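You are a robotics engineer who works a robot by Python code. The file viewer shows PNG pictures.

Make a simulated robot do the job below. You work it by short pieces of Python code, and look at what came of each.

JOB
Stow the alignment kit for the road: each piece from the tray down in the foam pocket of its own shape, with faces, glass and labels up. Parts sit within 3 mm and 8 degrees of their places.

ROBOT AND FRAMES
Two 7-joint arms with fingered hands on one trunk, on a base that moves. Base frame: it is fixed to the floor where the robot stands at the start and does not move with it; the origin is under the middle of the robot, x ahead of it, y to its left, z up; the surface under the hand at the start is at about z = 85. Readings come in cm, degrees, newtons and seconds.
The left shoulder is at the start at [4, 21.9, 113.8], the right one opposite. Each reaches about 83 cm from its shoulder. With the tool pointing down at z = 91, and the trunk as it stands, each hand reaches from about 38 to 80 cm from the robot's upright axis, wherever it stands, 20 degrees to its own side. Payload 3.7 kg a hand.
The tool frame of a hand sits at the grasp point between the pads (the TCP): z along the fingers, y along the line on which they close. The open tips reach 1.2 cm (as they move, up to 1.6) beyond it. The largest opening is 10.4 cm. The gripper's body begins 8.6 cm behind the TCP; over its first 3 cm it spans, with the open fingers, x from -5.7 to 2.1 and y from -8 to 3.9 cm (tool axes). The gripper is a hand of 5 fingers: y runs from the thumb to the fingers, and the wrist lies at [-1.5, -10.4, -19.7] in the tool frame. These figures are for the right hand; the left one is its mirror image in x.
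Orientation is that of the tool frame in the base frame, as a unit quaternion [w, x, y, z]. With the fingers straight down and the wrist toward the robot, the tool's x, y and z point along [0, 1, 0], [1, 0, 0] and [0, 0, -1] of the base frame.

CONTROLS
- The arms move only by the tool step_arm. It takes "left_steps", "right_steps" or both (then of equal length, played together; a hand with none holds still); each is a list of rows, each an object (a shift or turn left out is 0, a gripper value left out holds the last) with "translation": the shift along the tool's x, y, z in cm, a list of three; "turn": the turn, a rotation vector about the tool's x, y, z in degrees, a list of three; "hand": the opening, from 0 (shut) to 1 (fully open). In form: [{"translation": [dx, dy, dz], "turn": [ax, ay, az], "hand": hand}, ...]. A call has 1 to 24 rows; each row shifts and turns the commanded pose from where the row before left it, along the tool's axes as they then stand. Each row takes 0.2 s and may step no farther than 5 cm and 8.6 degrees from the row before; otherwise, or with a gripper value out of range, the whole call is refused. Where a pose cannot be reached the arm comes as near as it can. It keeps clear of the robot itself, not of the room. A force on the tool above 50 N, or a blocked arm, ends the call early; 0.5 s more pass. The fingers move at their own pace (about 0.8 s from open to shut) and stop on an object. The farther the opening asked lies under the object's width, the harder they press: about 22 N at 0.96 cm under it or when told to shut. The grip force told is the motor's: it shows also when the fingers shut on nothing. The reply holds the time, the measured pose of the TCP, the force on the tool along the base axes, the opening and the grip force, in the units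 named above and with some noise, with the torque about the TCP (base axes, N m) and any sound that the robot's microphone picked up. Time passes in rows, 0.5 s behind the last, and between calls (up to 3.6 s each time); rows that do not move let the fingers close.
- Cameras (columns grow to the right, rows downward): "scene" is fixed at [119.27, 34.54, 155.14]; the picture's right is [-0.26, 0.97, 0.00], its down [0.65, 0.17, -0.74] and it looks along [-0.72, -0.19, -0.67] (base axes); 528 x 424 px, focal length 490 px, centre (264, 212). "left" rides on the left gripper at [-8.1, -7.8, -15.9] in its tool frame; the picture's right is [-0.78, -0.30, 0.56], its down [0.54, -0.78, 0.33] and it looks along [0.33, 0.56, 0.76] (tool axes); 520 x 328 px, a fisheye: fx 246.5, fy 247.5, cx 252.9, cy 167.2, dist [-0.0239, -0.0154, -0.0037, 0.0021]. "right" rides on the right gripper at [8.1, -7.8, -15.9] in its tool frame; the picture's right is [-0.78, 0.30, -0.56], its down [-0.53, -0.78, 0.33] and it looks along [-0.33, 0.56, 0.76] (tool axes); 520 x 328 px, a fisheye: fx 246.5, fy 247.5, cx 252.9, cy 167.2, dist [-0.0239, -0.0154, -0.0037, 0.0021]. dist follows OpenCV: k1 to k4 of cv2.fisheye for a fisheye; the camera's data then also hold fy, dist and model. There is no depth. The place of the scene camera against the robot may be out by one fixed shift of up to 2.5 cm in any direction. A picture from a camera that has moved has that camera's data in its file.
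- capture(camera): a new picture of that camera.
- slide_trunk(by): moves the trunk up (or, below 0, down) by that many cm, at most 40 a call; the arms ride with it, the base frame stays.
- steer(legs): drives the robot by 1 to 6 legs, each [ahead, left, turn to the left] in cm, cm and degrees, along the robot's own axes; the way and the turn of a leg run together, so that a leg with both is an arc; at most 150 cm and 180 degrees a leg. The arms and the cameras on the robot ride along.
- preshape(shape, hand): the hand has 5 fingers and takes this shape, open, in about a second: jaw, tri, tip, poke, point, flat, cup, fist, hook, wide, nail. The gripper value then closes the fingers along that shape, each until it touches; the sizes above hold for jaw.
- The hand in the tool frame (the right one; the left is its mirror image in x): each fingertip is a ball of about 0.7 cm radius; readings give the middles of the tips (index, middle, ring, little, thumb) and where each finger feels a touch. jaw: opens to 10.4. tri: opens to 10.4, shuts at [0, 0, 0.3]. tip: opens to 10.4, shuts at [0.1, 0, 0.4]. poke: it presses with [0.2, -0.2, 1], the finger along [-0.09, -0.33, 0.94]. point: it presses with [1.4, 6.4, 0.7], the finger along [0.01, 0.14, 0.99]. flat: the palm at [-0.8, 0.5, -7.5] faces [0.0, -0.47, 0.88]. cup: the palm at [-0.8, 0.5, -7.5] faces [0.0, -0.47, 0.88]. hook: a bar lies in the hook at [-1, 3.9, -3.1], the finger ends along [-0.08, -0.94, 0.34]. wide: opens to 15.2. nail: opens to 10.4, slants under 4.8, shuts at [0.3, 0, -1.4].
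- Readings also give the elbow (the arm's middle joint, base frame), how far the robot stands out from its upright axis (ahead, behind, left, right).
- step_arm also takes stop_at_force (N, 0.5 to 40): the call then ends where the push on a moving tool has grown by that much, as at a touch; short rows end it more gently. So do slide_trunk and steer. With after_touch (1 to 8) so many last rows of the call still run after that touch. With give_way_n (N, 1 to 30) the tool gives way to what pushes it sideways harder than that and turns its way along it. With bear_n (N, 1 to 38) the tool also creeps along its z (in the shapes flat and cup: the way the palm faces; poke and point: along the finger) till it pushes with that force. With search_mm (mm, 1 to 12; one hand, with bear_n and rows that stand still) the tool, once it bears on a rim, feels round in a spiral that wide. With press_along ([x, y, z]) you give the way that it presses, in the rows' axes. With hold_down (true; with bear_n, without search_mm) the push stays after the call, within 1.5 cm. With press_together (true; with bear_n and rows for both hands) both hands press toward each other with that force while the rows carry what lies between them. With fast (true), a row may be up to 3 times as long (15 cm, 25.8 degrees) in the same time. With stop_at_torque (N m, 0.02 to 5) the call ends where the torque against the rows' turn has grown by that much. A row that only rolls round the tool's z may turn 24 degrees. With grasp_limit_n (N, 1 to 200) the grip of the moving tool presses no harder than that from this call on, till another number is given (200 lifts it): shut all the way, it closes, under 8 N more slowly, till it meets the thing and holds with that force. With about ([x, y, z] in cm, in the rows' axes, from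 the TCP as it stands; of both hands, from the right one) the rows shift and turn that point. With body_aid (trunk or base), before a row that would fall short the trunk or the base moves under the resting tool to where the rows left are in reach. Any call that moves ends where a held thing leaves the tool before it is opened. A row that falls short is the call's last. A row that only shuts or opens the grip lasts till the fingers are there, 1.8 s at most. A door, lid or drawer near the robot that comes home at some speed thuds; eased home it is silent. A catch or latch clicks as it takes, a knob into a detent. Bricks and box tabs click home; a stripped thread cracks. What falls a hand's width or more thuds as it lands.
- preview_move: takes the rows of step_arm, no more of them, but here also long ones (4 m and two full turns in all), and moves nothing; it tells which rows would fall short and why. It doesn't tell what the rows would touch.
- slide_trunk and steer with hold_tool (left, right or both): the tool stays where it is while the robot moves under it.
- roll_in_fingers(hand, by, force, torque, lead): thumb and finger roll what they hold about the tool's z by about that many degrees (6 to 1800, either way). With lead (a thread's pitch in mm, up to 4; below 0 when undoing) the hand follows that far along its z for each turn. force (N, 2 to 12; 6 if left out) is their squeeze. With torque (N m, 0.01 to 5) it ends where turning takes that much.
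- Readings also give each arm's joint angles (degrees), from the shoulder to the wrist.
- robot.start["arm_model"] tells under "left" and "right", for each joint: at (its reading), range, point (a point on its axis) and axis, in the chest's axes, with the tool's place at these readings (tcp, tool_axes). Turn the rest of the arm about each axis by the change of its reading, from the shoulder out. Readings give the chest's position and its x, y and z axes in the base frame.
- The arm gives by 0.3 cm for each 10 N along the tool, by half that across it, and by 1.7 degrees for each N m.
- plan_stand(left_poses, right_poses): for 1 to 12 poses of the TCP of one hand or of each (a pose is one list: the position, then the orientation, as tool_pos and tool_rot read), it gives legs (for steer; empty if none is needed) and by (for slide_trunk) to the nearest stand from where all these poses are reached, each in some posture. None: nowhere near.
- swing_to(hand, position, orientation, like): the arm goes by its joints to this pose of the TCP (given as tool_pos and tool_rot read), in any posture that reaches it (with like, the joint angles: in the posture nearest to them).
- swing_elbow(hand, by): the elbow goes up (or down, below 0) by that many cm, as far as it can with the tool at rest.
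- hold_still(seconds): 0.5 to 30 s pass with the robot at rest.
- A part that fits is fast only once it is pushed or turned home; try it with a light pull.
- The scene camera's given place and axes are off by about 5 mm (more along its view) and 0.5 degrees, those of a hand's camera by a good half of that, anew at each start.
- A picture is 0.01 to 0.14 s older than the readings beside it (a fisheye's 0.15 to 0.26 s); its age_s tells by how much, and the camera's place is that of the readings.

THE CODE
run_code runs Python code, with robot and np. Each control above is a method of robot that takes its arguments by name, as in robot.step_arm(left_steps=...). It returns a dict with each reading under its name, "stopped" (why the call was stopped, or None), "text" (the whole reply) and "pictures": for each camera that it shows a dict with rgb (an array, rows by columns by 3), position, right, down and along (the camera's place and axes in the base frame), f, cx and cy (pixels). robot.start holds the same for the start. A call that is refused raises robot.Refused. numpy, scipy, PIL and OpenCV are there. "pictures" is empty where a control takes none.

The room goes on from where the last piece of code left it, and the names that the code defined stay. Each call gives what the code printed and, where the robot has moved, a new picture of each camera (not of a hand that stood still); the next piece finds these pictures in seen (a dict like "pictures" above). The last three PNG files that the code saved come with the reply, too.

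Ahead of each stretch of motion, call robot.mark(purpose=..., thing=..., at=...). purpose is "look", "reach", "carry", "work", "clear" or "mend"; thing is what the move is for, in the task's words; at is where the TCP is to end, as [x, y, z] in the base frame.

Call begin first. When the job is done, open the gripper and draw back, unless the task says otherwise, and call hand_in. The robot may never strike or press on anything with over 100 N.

Request:
begin()

```text
The code runs in /workdir/runs/start0.
t: 0.0
left_tool_pos: [44.16, 33.03, 109.9]
left_tool_rot: [0.001, 0.706, 0.708, -0.001]
left_wrist_force: [-0.6, -1.2, -0.1]
left_moment: [0.02, -0.01, -0.01]
left_finger_gap: 10.35
left_gripper_force: 0.1
left_shape: jaw
left_fingertips: [[-0.62, 5.79, 0.12], [1.13, 5.86, 0.41], [2.8, 5.96, 0.03], [4.3, 5.74, -1.85], [0.07, -5.92, 0.13]]
left_joint angles: [-9.6, 118.3, 25.0, 115.7, 97.8, -59.7, 40.7]
left_elbow: [8.45, 49.2, 129.08]
right_tool_pos: [45.4, -5.09, 110.17]
right_tool_rot: [-0.001, 0.707, 0.707, -0.001]
right_wrist_force: [0.0, -0.1, -0.1]
right_moment: [0.02, 0.04, 0.01]
right_finger_gap: 10.35
right_gripper_force: 0.0
right_shape: jaw
right_fingertips: [[0.52, 5.88, 0.25], [-1.13, 5.84, 0.38], [-2.8, 5.95, 0.1], [-4.34, 5.72, -1.86], [0.0, -5.95, 0.19]]
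right_joint angles: [113.4, 28.8, -84.8, 111.1, -101.6, 92.9, -98.5]
right_elbow: [30.49, -35.14, 125.17]
trunk travel left (down, up): [-37.5, 9.6]
robot x, y, heading: [0.17, -0.25, 0.1]
stands out: [52.9, 36.0, 57.4, 41.4]
chest position: [0.17, 0.14, 113.81]
chest axes: [[1.0, 0.0, -0.0015], [0.0, 1.0, -0.0012], [0.0015, 0.0012, 1.0]]
at 0 s; pictures: scene, right, left
```

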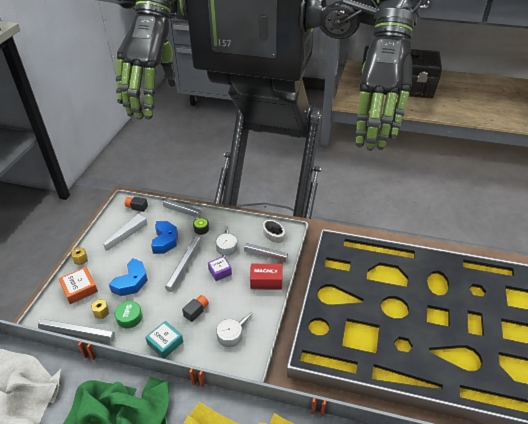

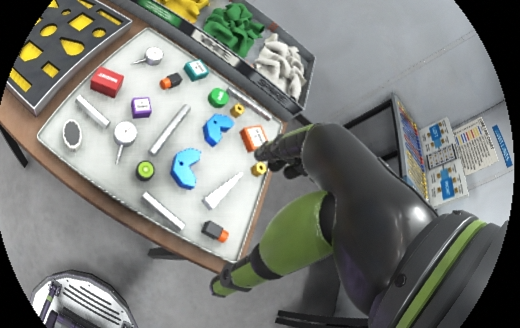

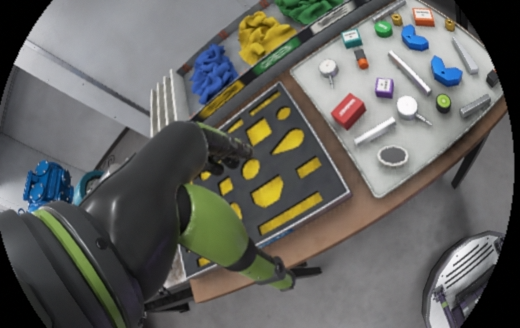

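```python
import numpy as np, cv2, json, os
from PIL import Image
print(os.getcwd())
st = robot.start
print(st.keys())
for k,v in st['pictures'].items():
    print(k, {a:(b if a!='rgb' else b.shape) for a,b in v.items()})
print(json.dumps(st['arm_model'], default=lambda o:o.tolist()))
def save(img,name,scale=1,crop=None):
    a=np.asarray(img)
    if crop: a=a[crop[1]:crop[3],crop[0]:crop[2]]
    a=cv2.resize(a,None,fx=scale,fy=scale,interpolation=cv2.INTER_CUBIC)
    Image.fromarray(a).save(name)
P=st['pictures']
save(P['scene']['rgb'],'a.png',4,(0,170,320,400))
save(P['scene']['rgb'],'b.png',4,(270,210,528,424))
save(P['right']['rgb'],'c.png',4,(0,0,320,280))
```

```text
/workdir/runs/start0
dict_keys(['stopped', 'text', 't', 'left_tool_pos', 'left_tool_rot', 'left_wrist_force', 'left_moment', 'left_finger_gap', 'left_gripper_force', 'left_shape', 'left_fingertips', 'left_joint angles', 'left_elbow', 'right_tool_pos', 'right_tool_rot', 'right_wrist_force', 'right_moment', 'right_finger_gap', 'right_gripper_force', 'right_shape', 'right_fingertips', 'right_joint angles', 'right_elbow', 'trunk travel left (down, up)', 'robot x, y, heading', 'stands out', 'chest position', 'chest axes', 'pictures', 'arm_model'])
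scene {'position': array([119.27,  34.54, 155.14]), 'right': array([-0.2609,  0.9654,  0.    ]), 'down': array([ 0.6472,  0.1749, -0.742 ]), 'along': array([-0.7163, -0.1935, -0.6704]), 'f': 490.3, 'cx': 264.0, 'cy': 212.0, 'age_s': 0.064, 'rgb': (424, 528, 3)}
right {'position': array([ 37.51,   2.93, 126.04]), 'right': array([ 0.2988, -0.7753,  0.5563]), 'down': array([-0.7777, -0.5357, -0.329 ]), 'along': array([ 0.5531, -0.3344, -0.7631]), 'f': 246.5, 'cx': 252.9, 'cy': 167.2, 'fy': 247.5, 'dist': array([-0.0239, -0.0154, -0.0037,  0.0021]), 'model': 'fisheye', 'age_s': 0.244, 'rgb': (328, 520, 3)}
left {'position': array([ 36.67,  25.01, 125.97]), 'right': array([-0.2956, -0.7771, -0.5556]), 'down': array([-0.7768,  0.5342, -0.3337]), 'along': array([ 0.5561,  0.3329, -0.7616]), 'f': 246.5, 'cx': 252.9, 'cy': 167.2, 'fy': 247.5, 'dist': array([-0.0239, -0.0154, -0.0037,  0.0021]), 'model': 'fisheye', 'age_s': 0.216, 'rgb': (328, 520, 3)}
{"left": {"at": [-9.61, 118.34, 24.98, 115.71, 97.84, -59.66, 40.75], "range": [[-66.0, 170.0], [-23.0, 147.0], [-147.0, 147.0], [2.0, 144.0], [-164.0, 164.0], [-115.0, 115.0], [-172.0, 172.0]], "point": [[3.84, 14.93, 0.08], [3.84, 21.78, 0.09], [4.58, 30.15, 4.55], [8.24, 49.28, 15.4], [16.96, 45.42, 16.36], [33.42, 34.22, 16.18], [36.74, 34.23, 11.8]], "axis": [[0.0, -1.0, -0.0012], [0.9862, 0.0002, -0.1655], [-0.0786, -0.8796, -0.4691], [0.2843, 0.4313, -0.8562], [-0.8268, 0.5624, 0.0087], [-0.5195, -0.7577, -0.3949], [-0.6037, -0.0015, 0.7972]], "slides": [false, false, false, false, false, false, false], "tcp": [43.91, 32.75, -3.52], "tool_axes": [[-0.0011, 1.0, 0.0011], [1.0, 0.0011, 0.0023], [0.0023, 0.0011, -1.0]]}, "right": {"at": [113.39, 28.82, -84.84, 111.11, -101.6, 92.86, -98.51], "range": [[-66.0, 170.0], [-23.0, 147.0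], [-147.0, 147.0], [2.0, 144.0], [-164.0, 164.0], [-115.0, 115.0], [-172.0, 172.0]], "point": [[3.84, -15.2, 0.05], [3.84, -22.05, 0.04], [11.48, -26.64, 3.35], [30.14, -35.61, 11.64], [32.75, -26.63, 13.71], [34.51, -6.97, 16.32], [37.82, -6.96, 11.92]], "axis": [[0.0, -1.0, -0.0012], [0.3982, 0.0011, -0.9173], [0.8036, -0.4825, 0.3483], [-0.4364, -0.0798, 0.8962], [0.0881, 0.9875, 0.1308], [-0.7894, 0.1493, -0.5954], [0.6023, 0.0015, -0.7983]], "slides": [false, false, false, false, false, false, false], "tcp": [44.96, -5.43, -3.4], "tool_axes": [[0.0001, 1.0, 0.002], [1.0, -0.0001, 0.0006], [0.0006, 0.002, -1.0]]}}
at 0 s; pictures: a.png, b.png, c.png
```

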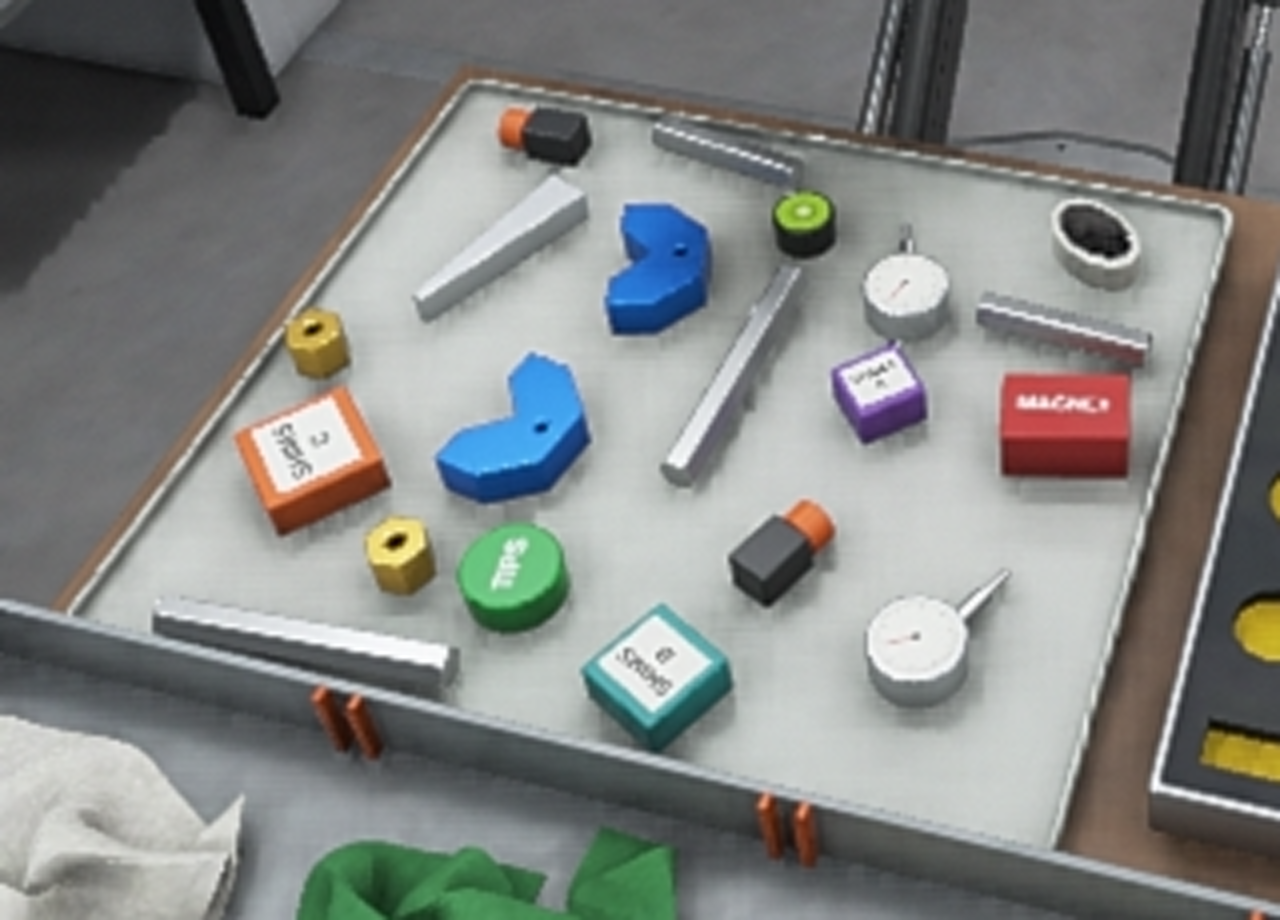

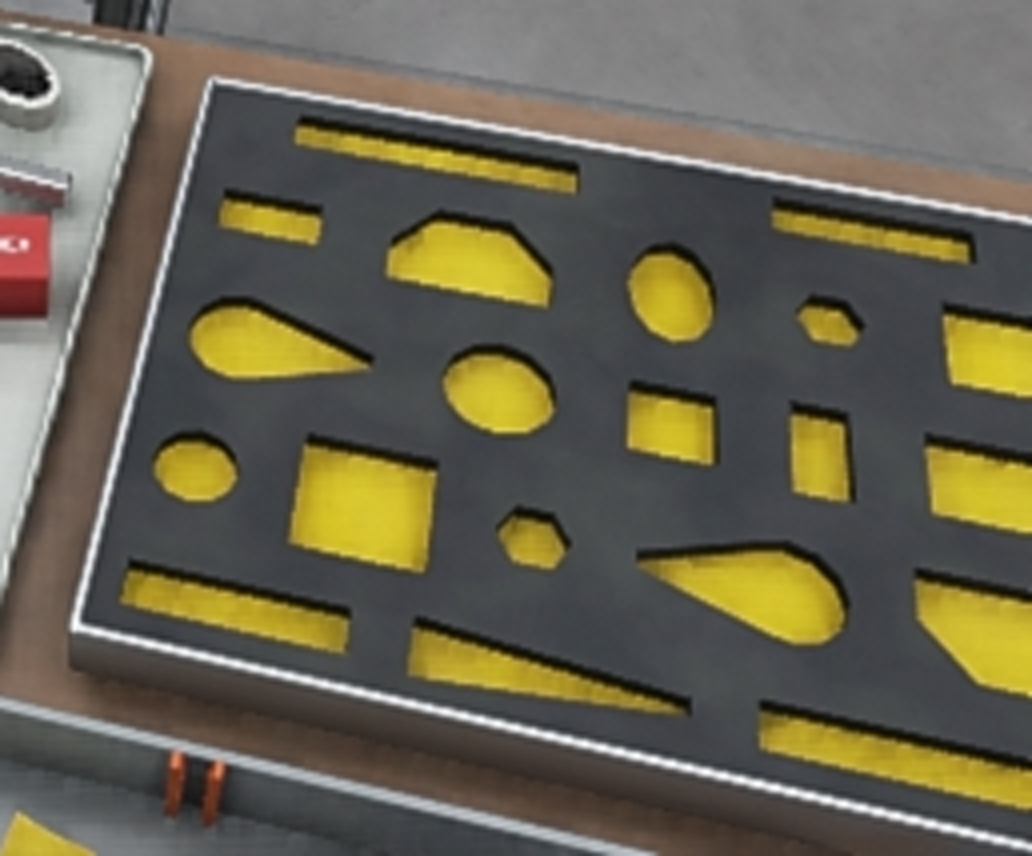

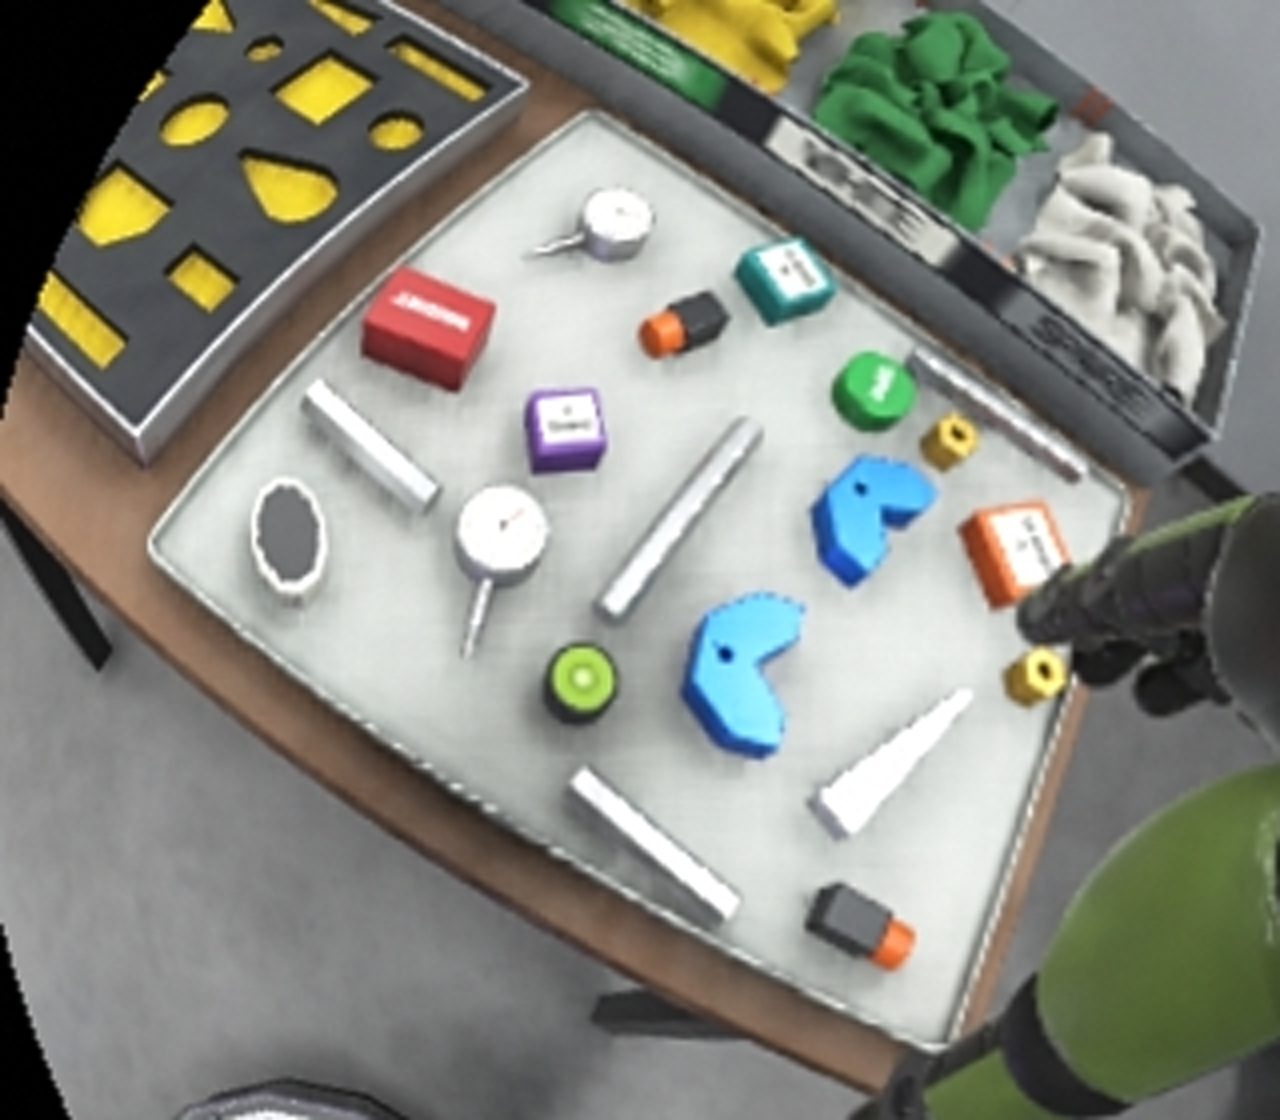

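```python
import time
from scipy.spatial.transform import Rotation as Rot
def camR(c): return np.array([c['right'],c['down'],c['along']],float)   # rows
def proj(c,X):
    X=np.asarray(X,float); sh=X.shape[:-1]; X=X.reshape(-1,3)
    q=(X-c['position'])@camR(c).T
    if c.get('model')=='fisheye':
        r=np.hypot(q[:,0],q[:,1]); th=np.arctan2(r,q[:,2]); k=c['dist']
        td=th*(1+k[0]*th**2+k[1]*th**4+k[2]*th**6+k[3]*th**8)
        s=td/np.maximum(r,1e-9)
        uv=np.stack([c['f']*q[:,0]*s+c['cx'],c['fy']*q[:,1]*s+c['cy']],1)
    else:
        uv=np.stack([c['f']*q[:,0]/q[:,2]+c['cx'],c['f']*q[:,1]/q[:,2]+c['cy']],1)
    return uv.reshape(sh+(2,))
def ray(c,uv):
    uv=np.asarray(uv,float); sh=uv.shape[:-1]; uv=uv.reshape(-1,2)
    if c.get('model')=='fisheye':
        x=(uv[:,0]-c['cx'])/c['f']; y=(uv[:,1]-c['cy'])/c['fy']; td=np.hypot(x,y); th=td.copy(); k=c['dist']
        for i in range(10):
            f=th*(1+k[0]*th**2+k[1]*th**4+k[2]*th**6+k[3]*th**8)-td
            df=1+3*k[0]*th**2+5*k[1]*th**4+7*k[2]*th**6+9*k[3]*th**8
            th-=f/df
        s=np.sin(th)/np.maximum(td,1e-9)
        d=np.stack([x*s,y*s,np.cos(th)],1)
    else:
        d=np.stack([(uv[:,0]-c['cx'])/c['f'],(uv[:,1]-c['cy'])/c['f'],np.ones(len(uv))],1)
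    d=d@camR(c); d/=np.linalg.norm(d,axis=1)[:,None]
    return d.reshape(sh+(3,))
def onz(c,uv,z):
    d=ray(c,uv); t=(z-c['position'][2])/d[...,2]
    return c['position']+d*t[...,None]
def ortho(c,z,x0,x1,y0,y1,s=20,grid=5,img=None):
    # up = +x, left = +y
    H=int((x1-x0)*s); W=int((y1-y0)*s)
    xs=x1-(np.arange(H)+.5)/s; ys=y1-(np.arange(W)+.5)/s
    X=np.stack(np.meshgrid(xs,ys,indexing='ij')+[np.full((H,W),z)] if isinstance(np.meshgrid(xs,ys),list) else list(np.meshgrid(xs,ys,indexing='ij'))+[np.full((H,W),z)],-1)
    uv=proj(c,X).astype(np.float32)
    im=np.asarray(c['rgb'] if img is None else img)
    o=cv2.remap(im.astype(np.float32),uv[...,0],uv[...,1],cv2.INTER_CUBIC)
    o=np.ascontiguousarray(np.clip(o,0,255).astype(np.uint8))
    if grid:
        for x in np.arange(np.ceil(x0/grid)*grid,x1,grid):
            r=int((x1-x)*s); cv2.line(o,(0,r),(12,r),(255,0,255),1); cv2.putText(o,'%g'%x,(14,r+4),0,.45,(255,0,255),1)
            for y in np.arange(np.ceil(y0/grid)*grid,y1,grid):
                cv2.drawMarker(o,(int((y1-y)*s),r),(255,0,255),cv2.MARKER_CROSS,5,1)
        for y in np.arange(np.ceil(y0/grid)*grid,y1,grid):
            q=int((y1-y)*s); cv2.putText(o,'%g'%y,(q-10,14),0,.45,(255,0,255),1)
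    return o
r=robot.capture(camera='scene'); print(r.keys()); print(r['text'])
def multi(cam,n=6):
    rs=[robot.capture(camera=cam) for i in range(n)]
    cs=[r['pictures'][cam] for r in rs]
    c=dict(cs[-1]); c['rgb']=np.mean([k['rgb'] for k in cs],0)
    c['all']=cs
    for k in ['position','right','down','along']: c[k]=np.mean([q[k] for q in cs],0)
    return c,rs
t0=time.time()
S0,rs=multi('scene'); R0,rr=multi('right'); L0,rl=multi('left')
print(time.time()-t0)
for c in R0['all']: print(c['position'],c['along'])
print(np.std([k['rgb'] for k in S0['all']],0).mean(),np.std([k['rgb'] for k in R0['all']],0).mean())
Image.fromarray(ortho(S0,86,30,85,-35,20)).save('a.png')
Image.fromarray(ortho(R0,86,30,85,-35,20)).save('b.png')
Image.fromarray(ortho(L0,88,30,85,5,65)).save('c.png')
```

```text
dict_keys(['stopped', 'text', 'taken', 'pictures'])
taken
10.631138801574707
[ 37.51   2.93 126.04] [ 0.5531 -0.3344 -0.7631]
[ 37.51   2.93 126.04] [ 0.5531 -0.3344 -0.7631]
[ 37.51   2.93 126.04] [ 0.5531 -0.3344 -0.7631]
[ 37.51   2.93 126.04] [ 0.5531 -0.3344 -0.7631]
[ 37.51   2.93 126.04] [ 0.5531 -0.3344 -0.7631]
[ 37.51   2.93 126.04] [ 0.5531 -0.3344 -0.7631]
0.6624589602630501 4.87641003127902
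at 0 s; pictures: a.png, b.png, c.png
```

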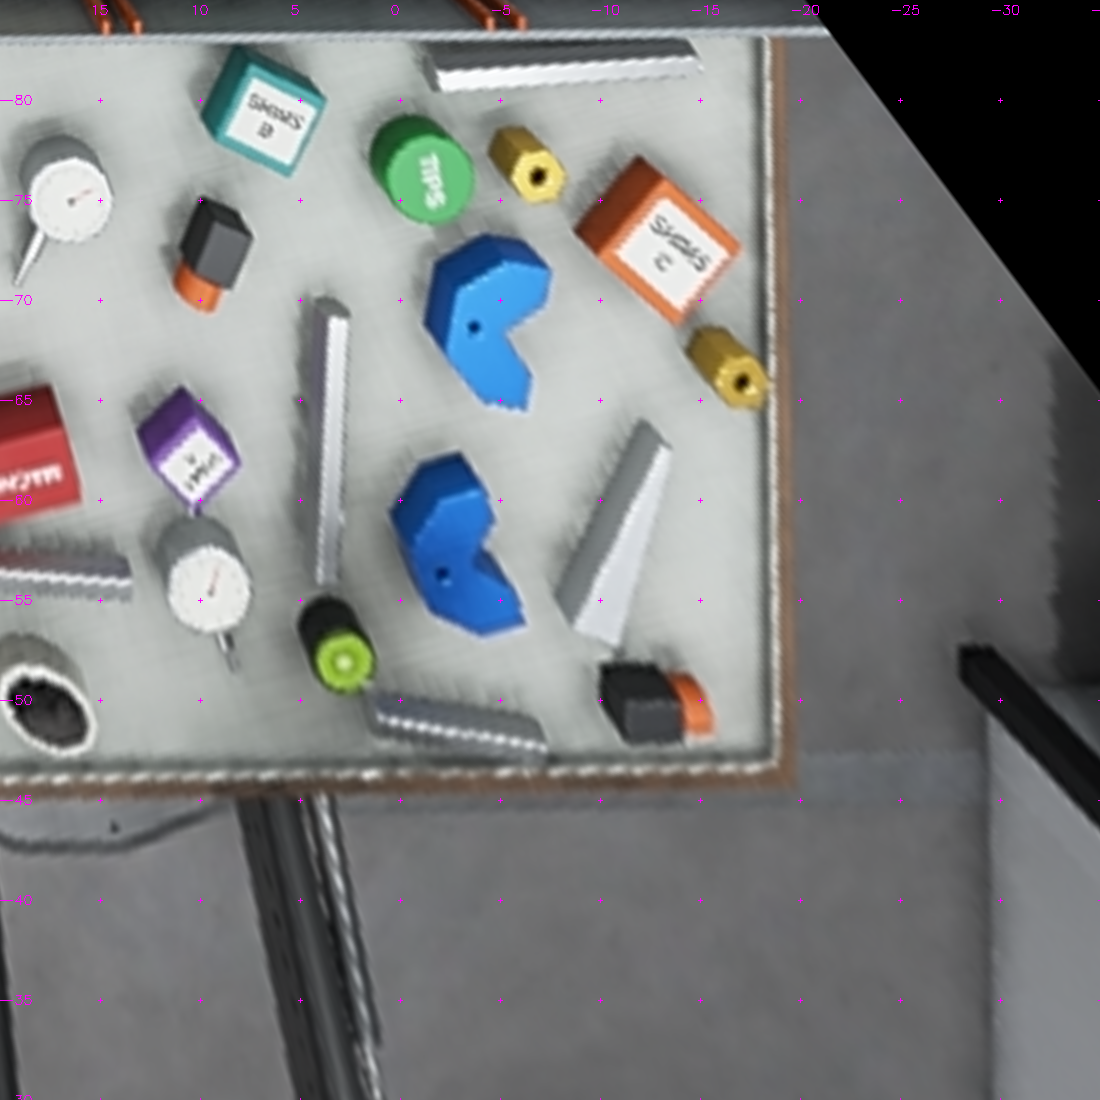

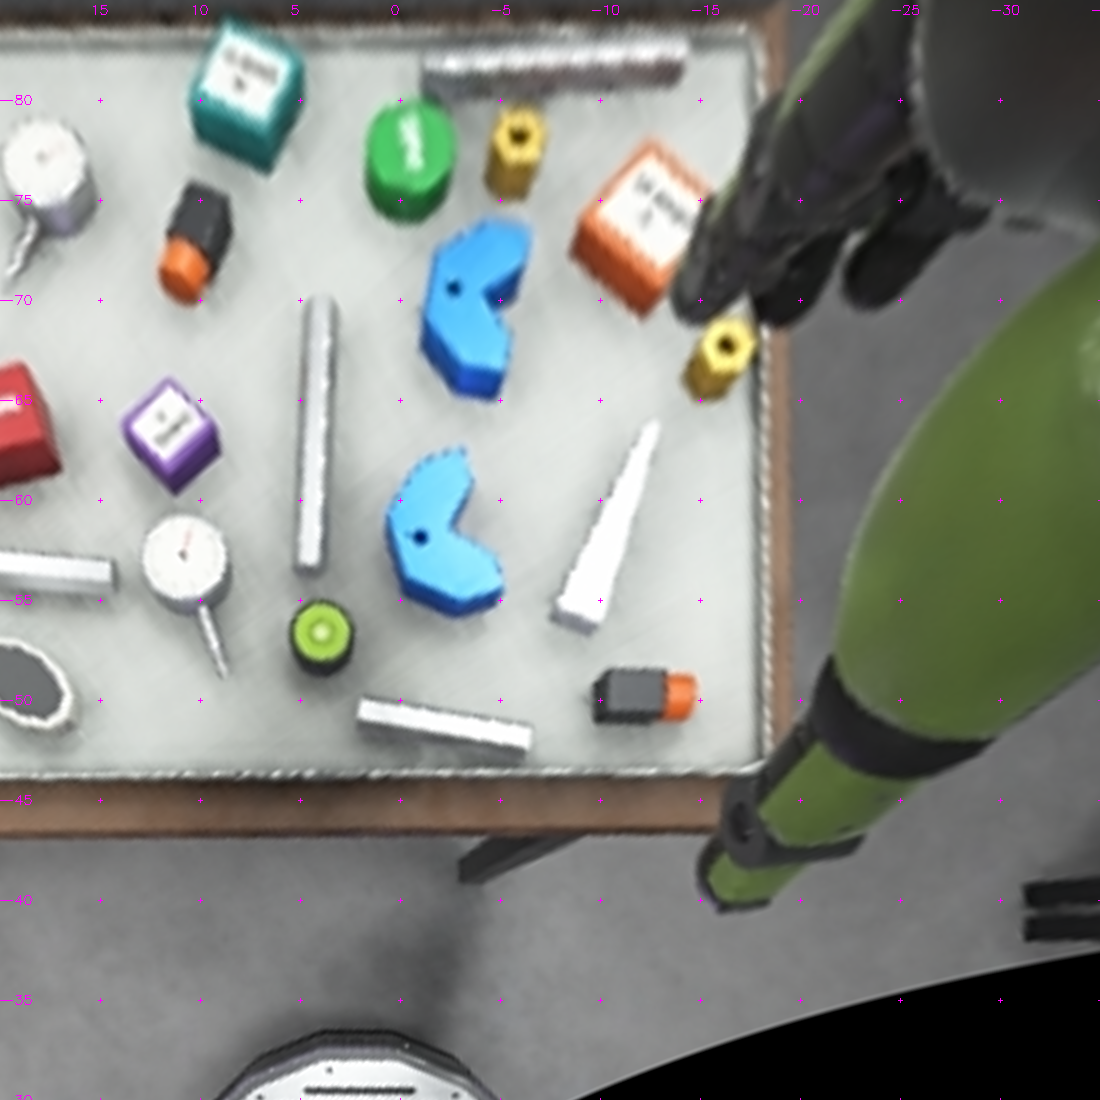

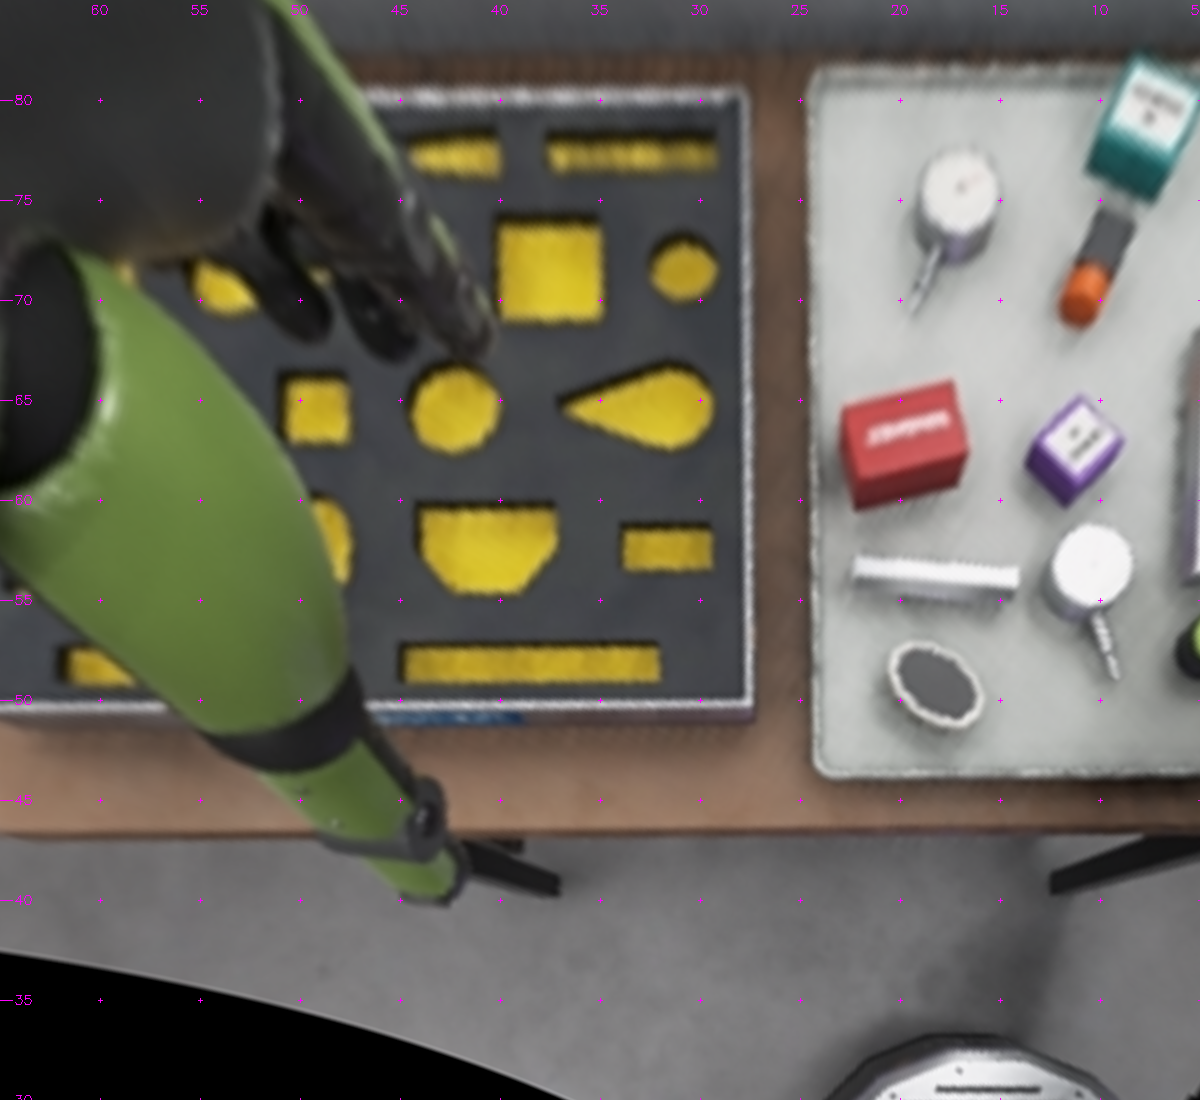

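```python
Image.fromarray(ortho(S0,89,44,88,20,72,s=22)).save('a.png')
u8=lambda a: np.clip(a,0,255).astype(np.uint8)
save(u8(L0['rgb']),'b.png',3,(100,0,520,328))
save(u8(S0['rgb']),'c.png',2.4)
```

```text
at 0 s; pictures: a.png, b.png, c.png
```

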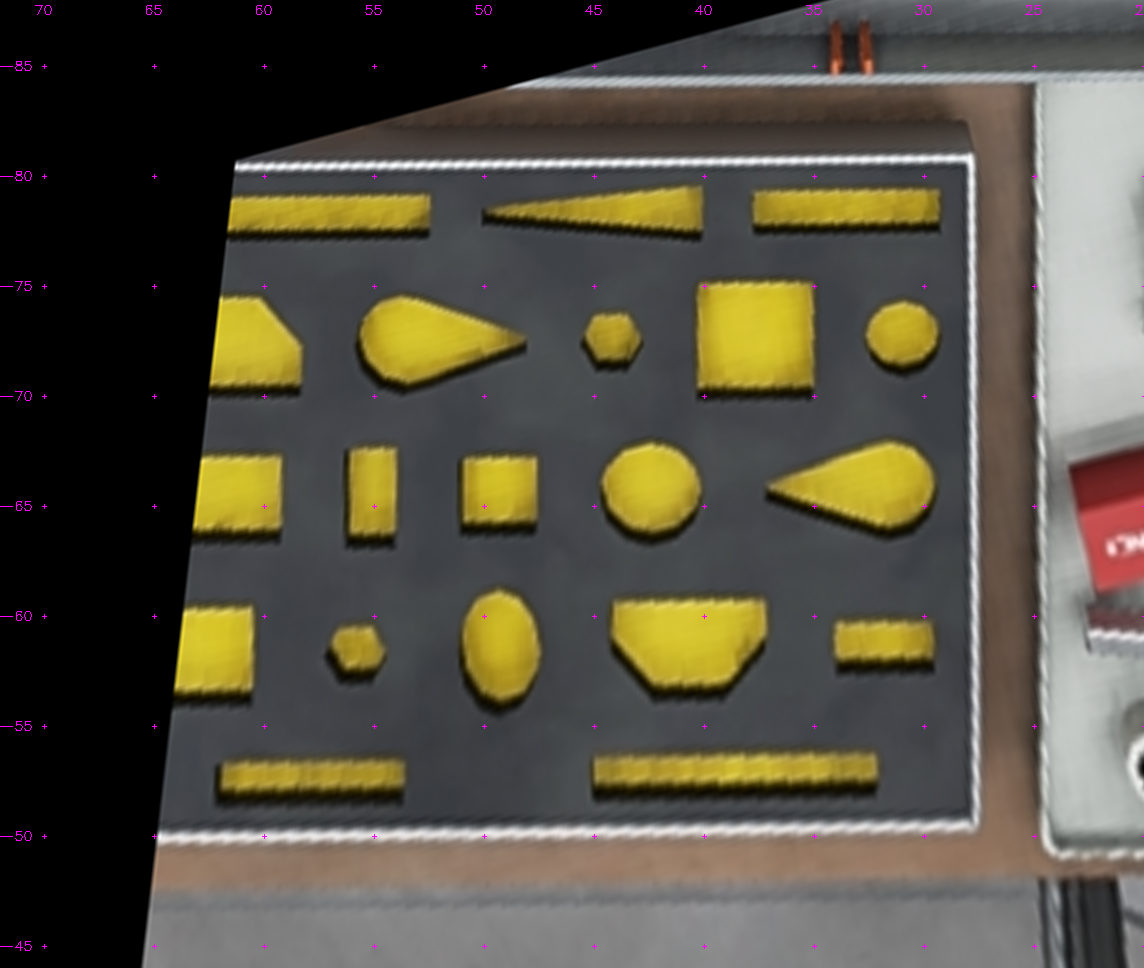

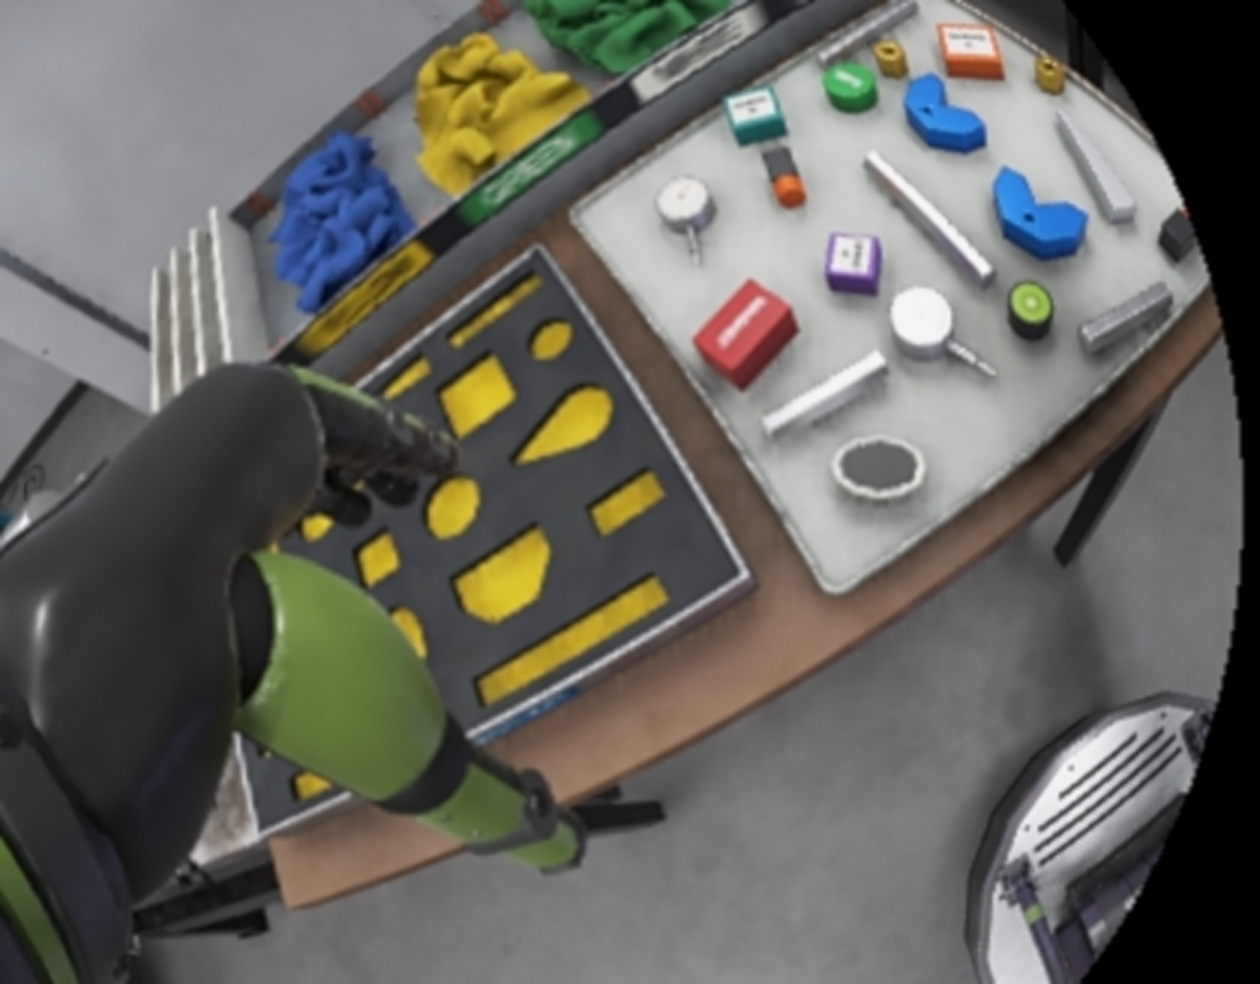

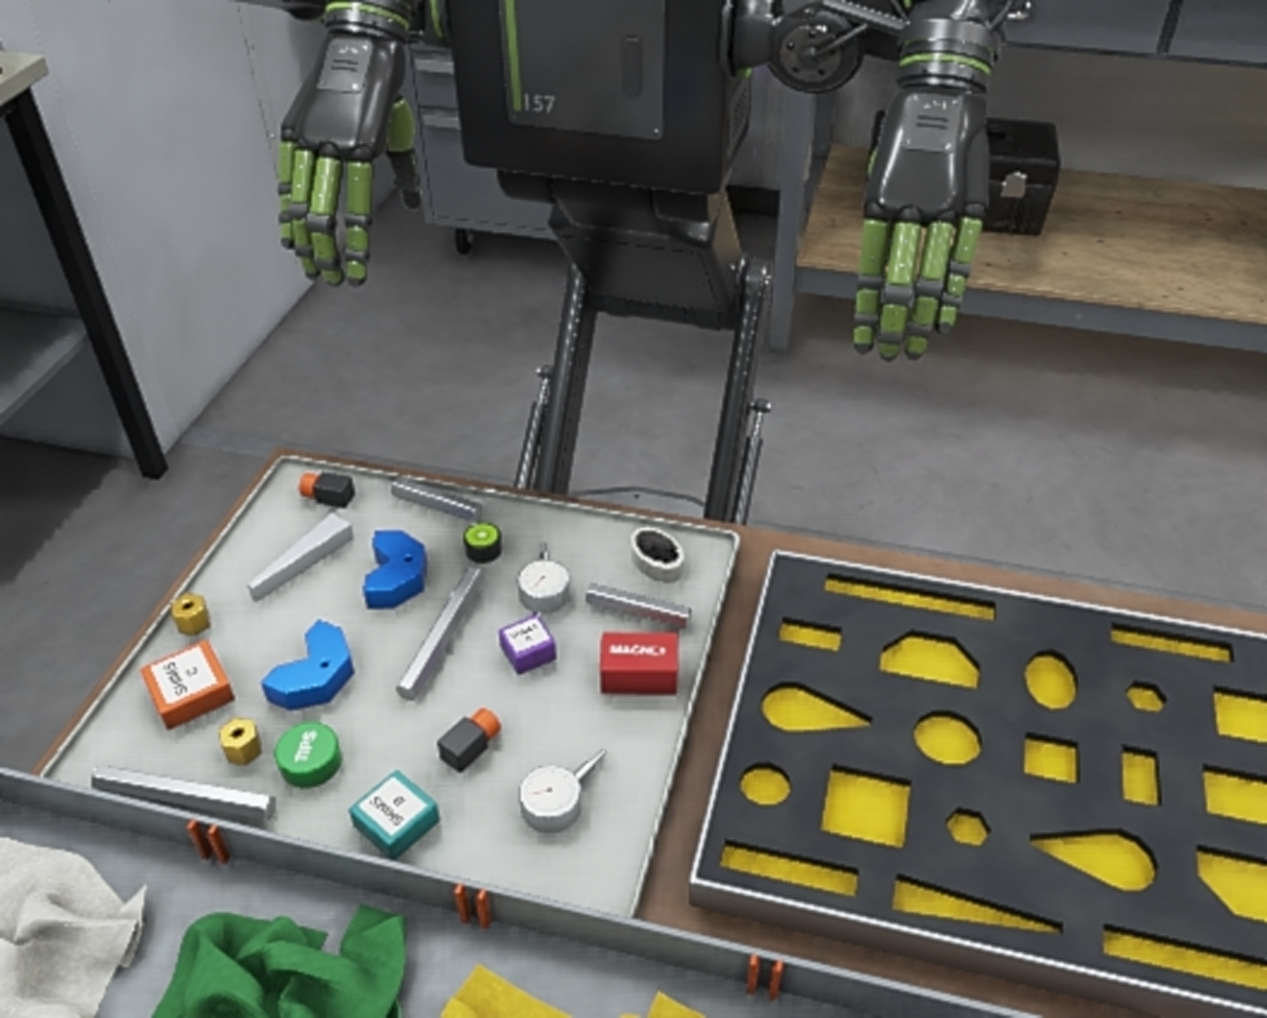

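```python
def zoom(c,u0,v0,u1,v1,s=10,gamma=1.0,ticks=10,pts=None,lines=None,gain=1.0):
    im=np.asarray(c['rgb'] if isinstance(c,dict) else c,np.float32)
    W=int((u1-u0)*s);H=int((v1-v0)*s)
    uu=(u0+(np.arange(W)+.5)/s).astype(np.float32); vv=(v0+(np.arange(H)+.5)/s).astype(np.float32)
    U,V=np.meshgrid(uu,vv)
    o=cv2.remap(im,U,V,cv2.INTER_CUBIC)
    o=np.ascontiguousarray(u8(255*(np.clip(o*gain,0,255)/255)**gamma))
    if ticks:
        for u in np.arange(np.ceil(u0/ticks)*ticks,u1,ticks):
            q=int((u-u0)*s); cv2.line(o,(q,0),(q,8),(255,0,255),1); cv2.putText(o,'%d'%u,(q-12,20),0,.4,(255,0,255),1)
        for v in np.arange(np.ceil(v0/ticks)*ticks,v1,ticks):
            q=int((v-v0)*s); cv2.line(o,(0,q),(8,q),(255,0,255),1); cv2.putText(o,'%d'%v,(10,q+4),0,.4,(255,0,255),1)
    if pts is not None:
        for p in pts: cv2.drawMarker(o,(int((p[0]-u0)*s),int((p[1]-v0)*s)),(255,0,0),cv2.MARKER_CROSS,9,1)
    if lines is not None:
        for L in lines:
            col=(255,0,0)
            if isinstance(L,tuple): L,col=L
            q=((np.asarray(L)-[u0,v0])*s*16).astype(np.int32)
            cv2.polylines(o,[q],False,col,1,cv2.LINE_AA,4)
    return o
def put(a,n): Image.fromarray(a).save(n)
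put(zoom(S0,300,255,420,360,10),'a.png')
put(zoom(R0,0,0,140,120,9),'b.png')
put(zoom(L0,200,75,360,240,7),'c.png')
print(np.round(S0['rgb'][315:355,360]).astype(int))
```

```text
[[ 68  70  75]
 [ 68  70  75]
 [ 69  70  75]
 [ 69  71  75]
 [ 72  74  78]
 [ 72  74  76]
 [ 37  37  33]
 [ 26  20   1]
 [ 78  66  14]
 [175 155  64]
 [193 170  51]
 [196 174  41]
 [200 179  41]
 [205 186  43]
 [209 190  44]
 [212 194  46]
 [212 194  44]
 [217 199  48]
 [218 200  48]
 [218 200  48]
 [218 199  48]
 [217 198  49]
 [216 197  48]
 [216 198  49]
 [216 198  49]
 [216 198  48]
 [214 196  47]
 [216 197  48]
 [217 198  48]
 [217 198  48]
 [214 195  45]
 [213 193  44]
 [212 192  46]
 [213 194  62]
 [199 184  90]
 [100  92  48]
 [ 65  64  54]
 [ 67  69  72]
 [ 67  70  73]
 [ 68  70  73]]
at 0 s; pictures: a.png, b.png, c.png
```

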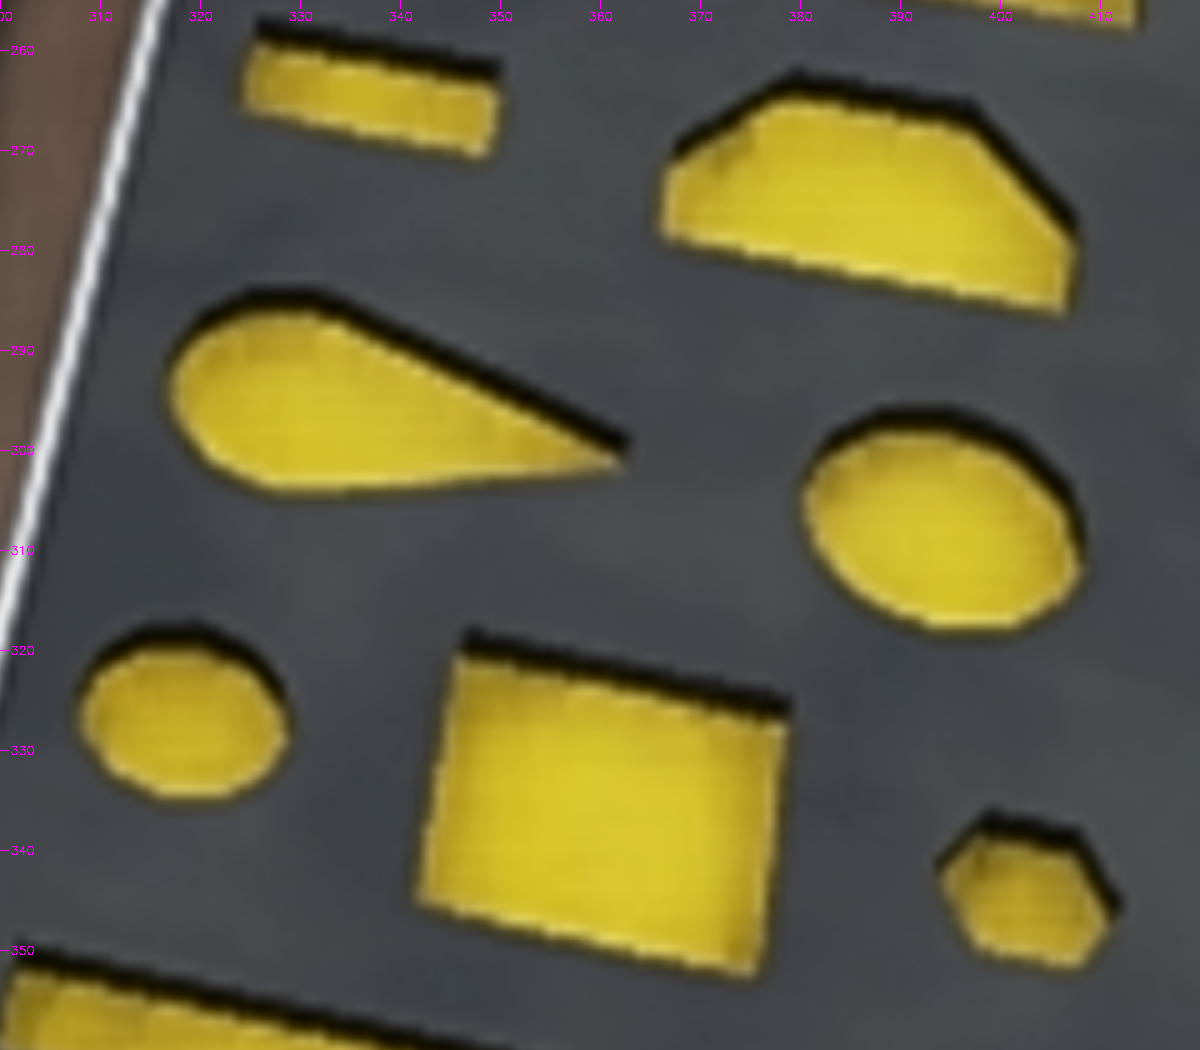

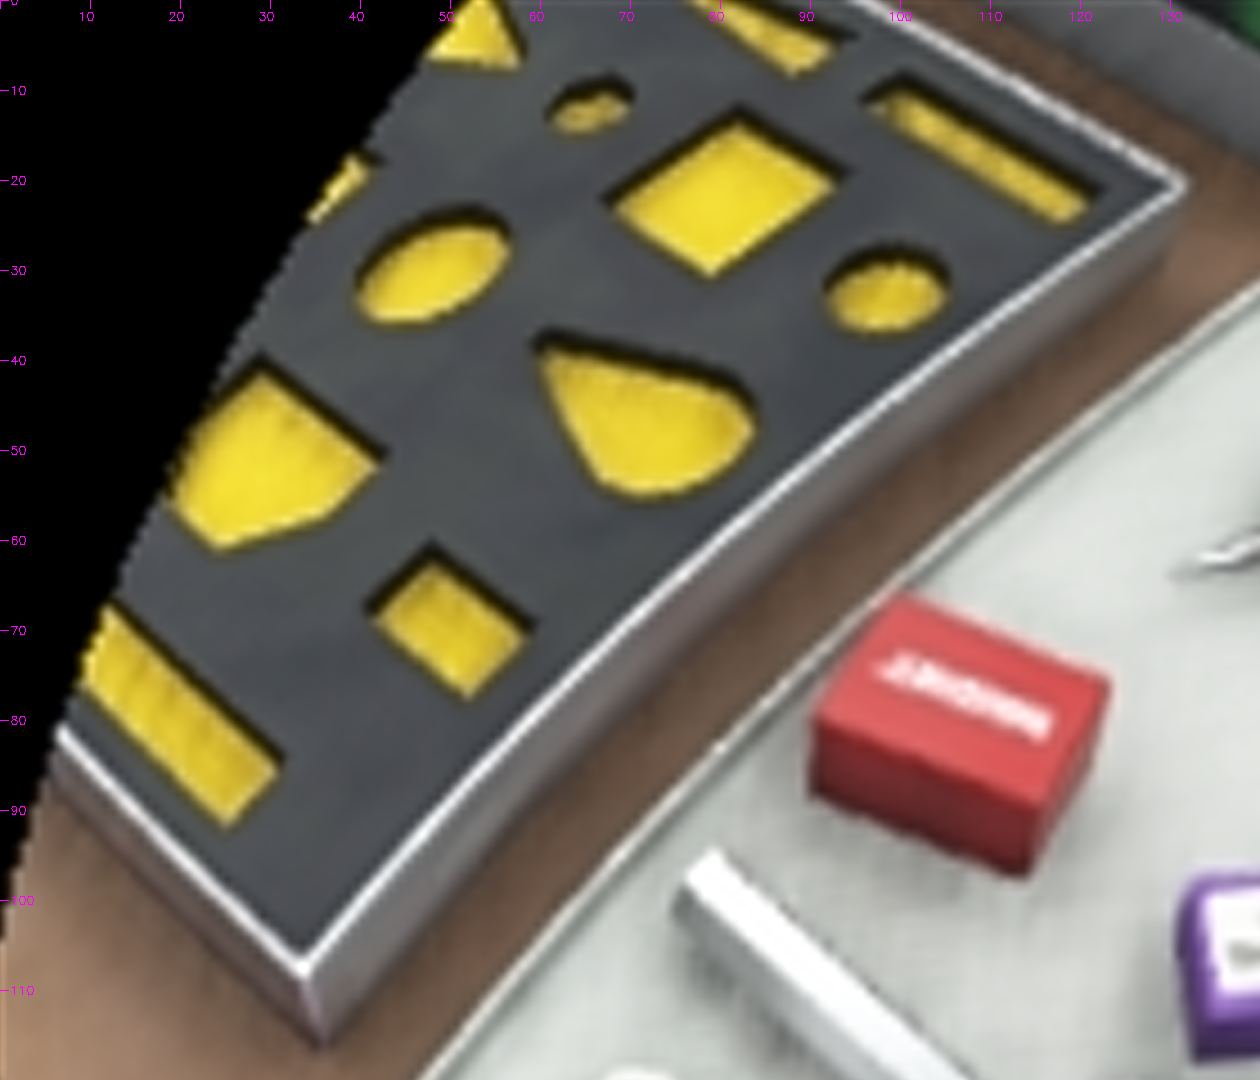

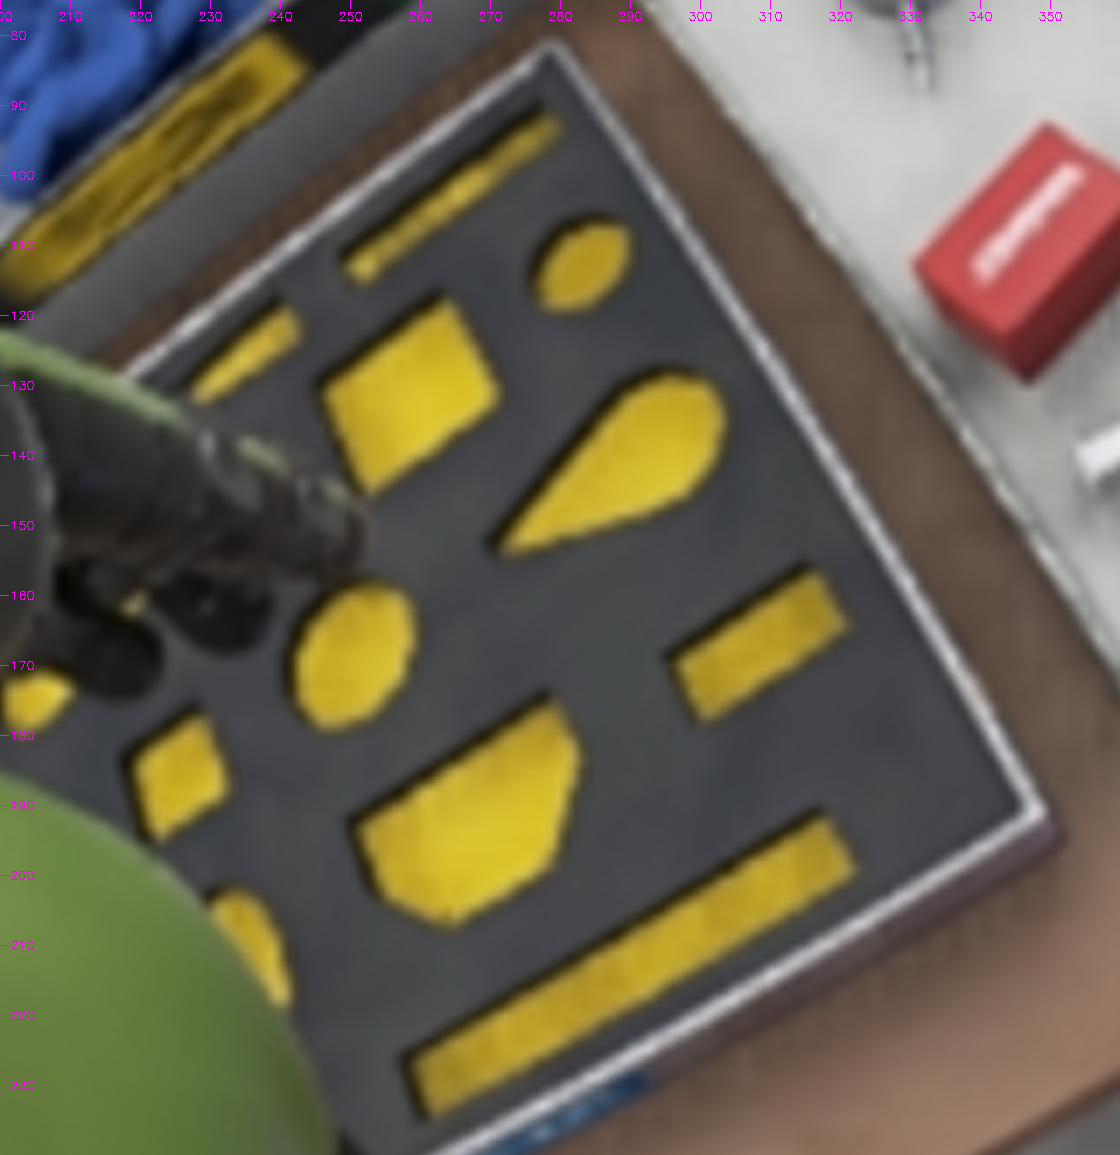

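```python
put(zoom(S0,30,190,170,360,8),'a.png')
put(zoom(S0,150,200,300,365,8),'b.png')
put(zoom(R0,140,50,290,250,7),'c.png')
```

```text
at 0 s; pictures: a.png, b.png, c.png
```

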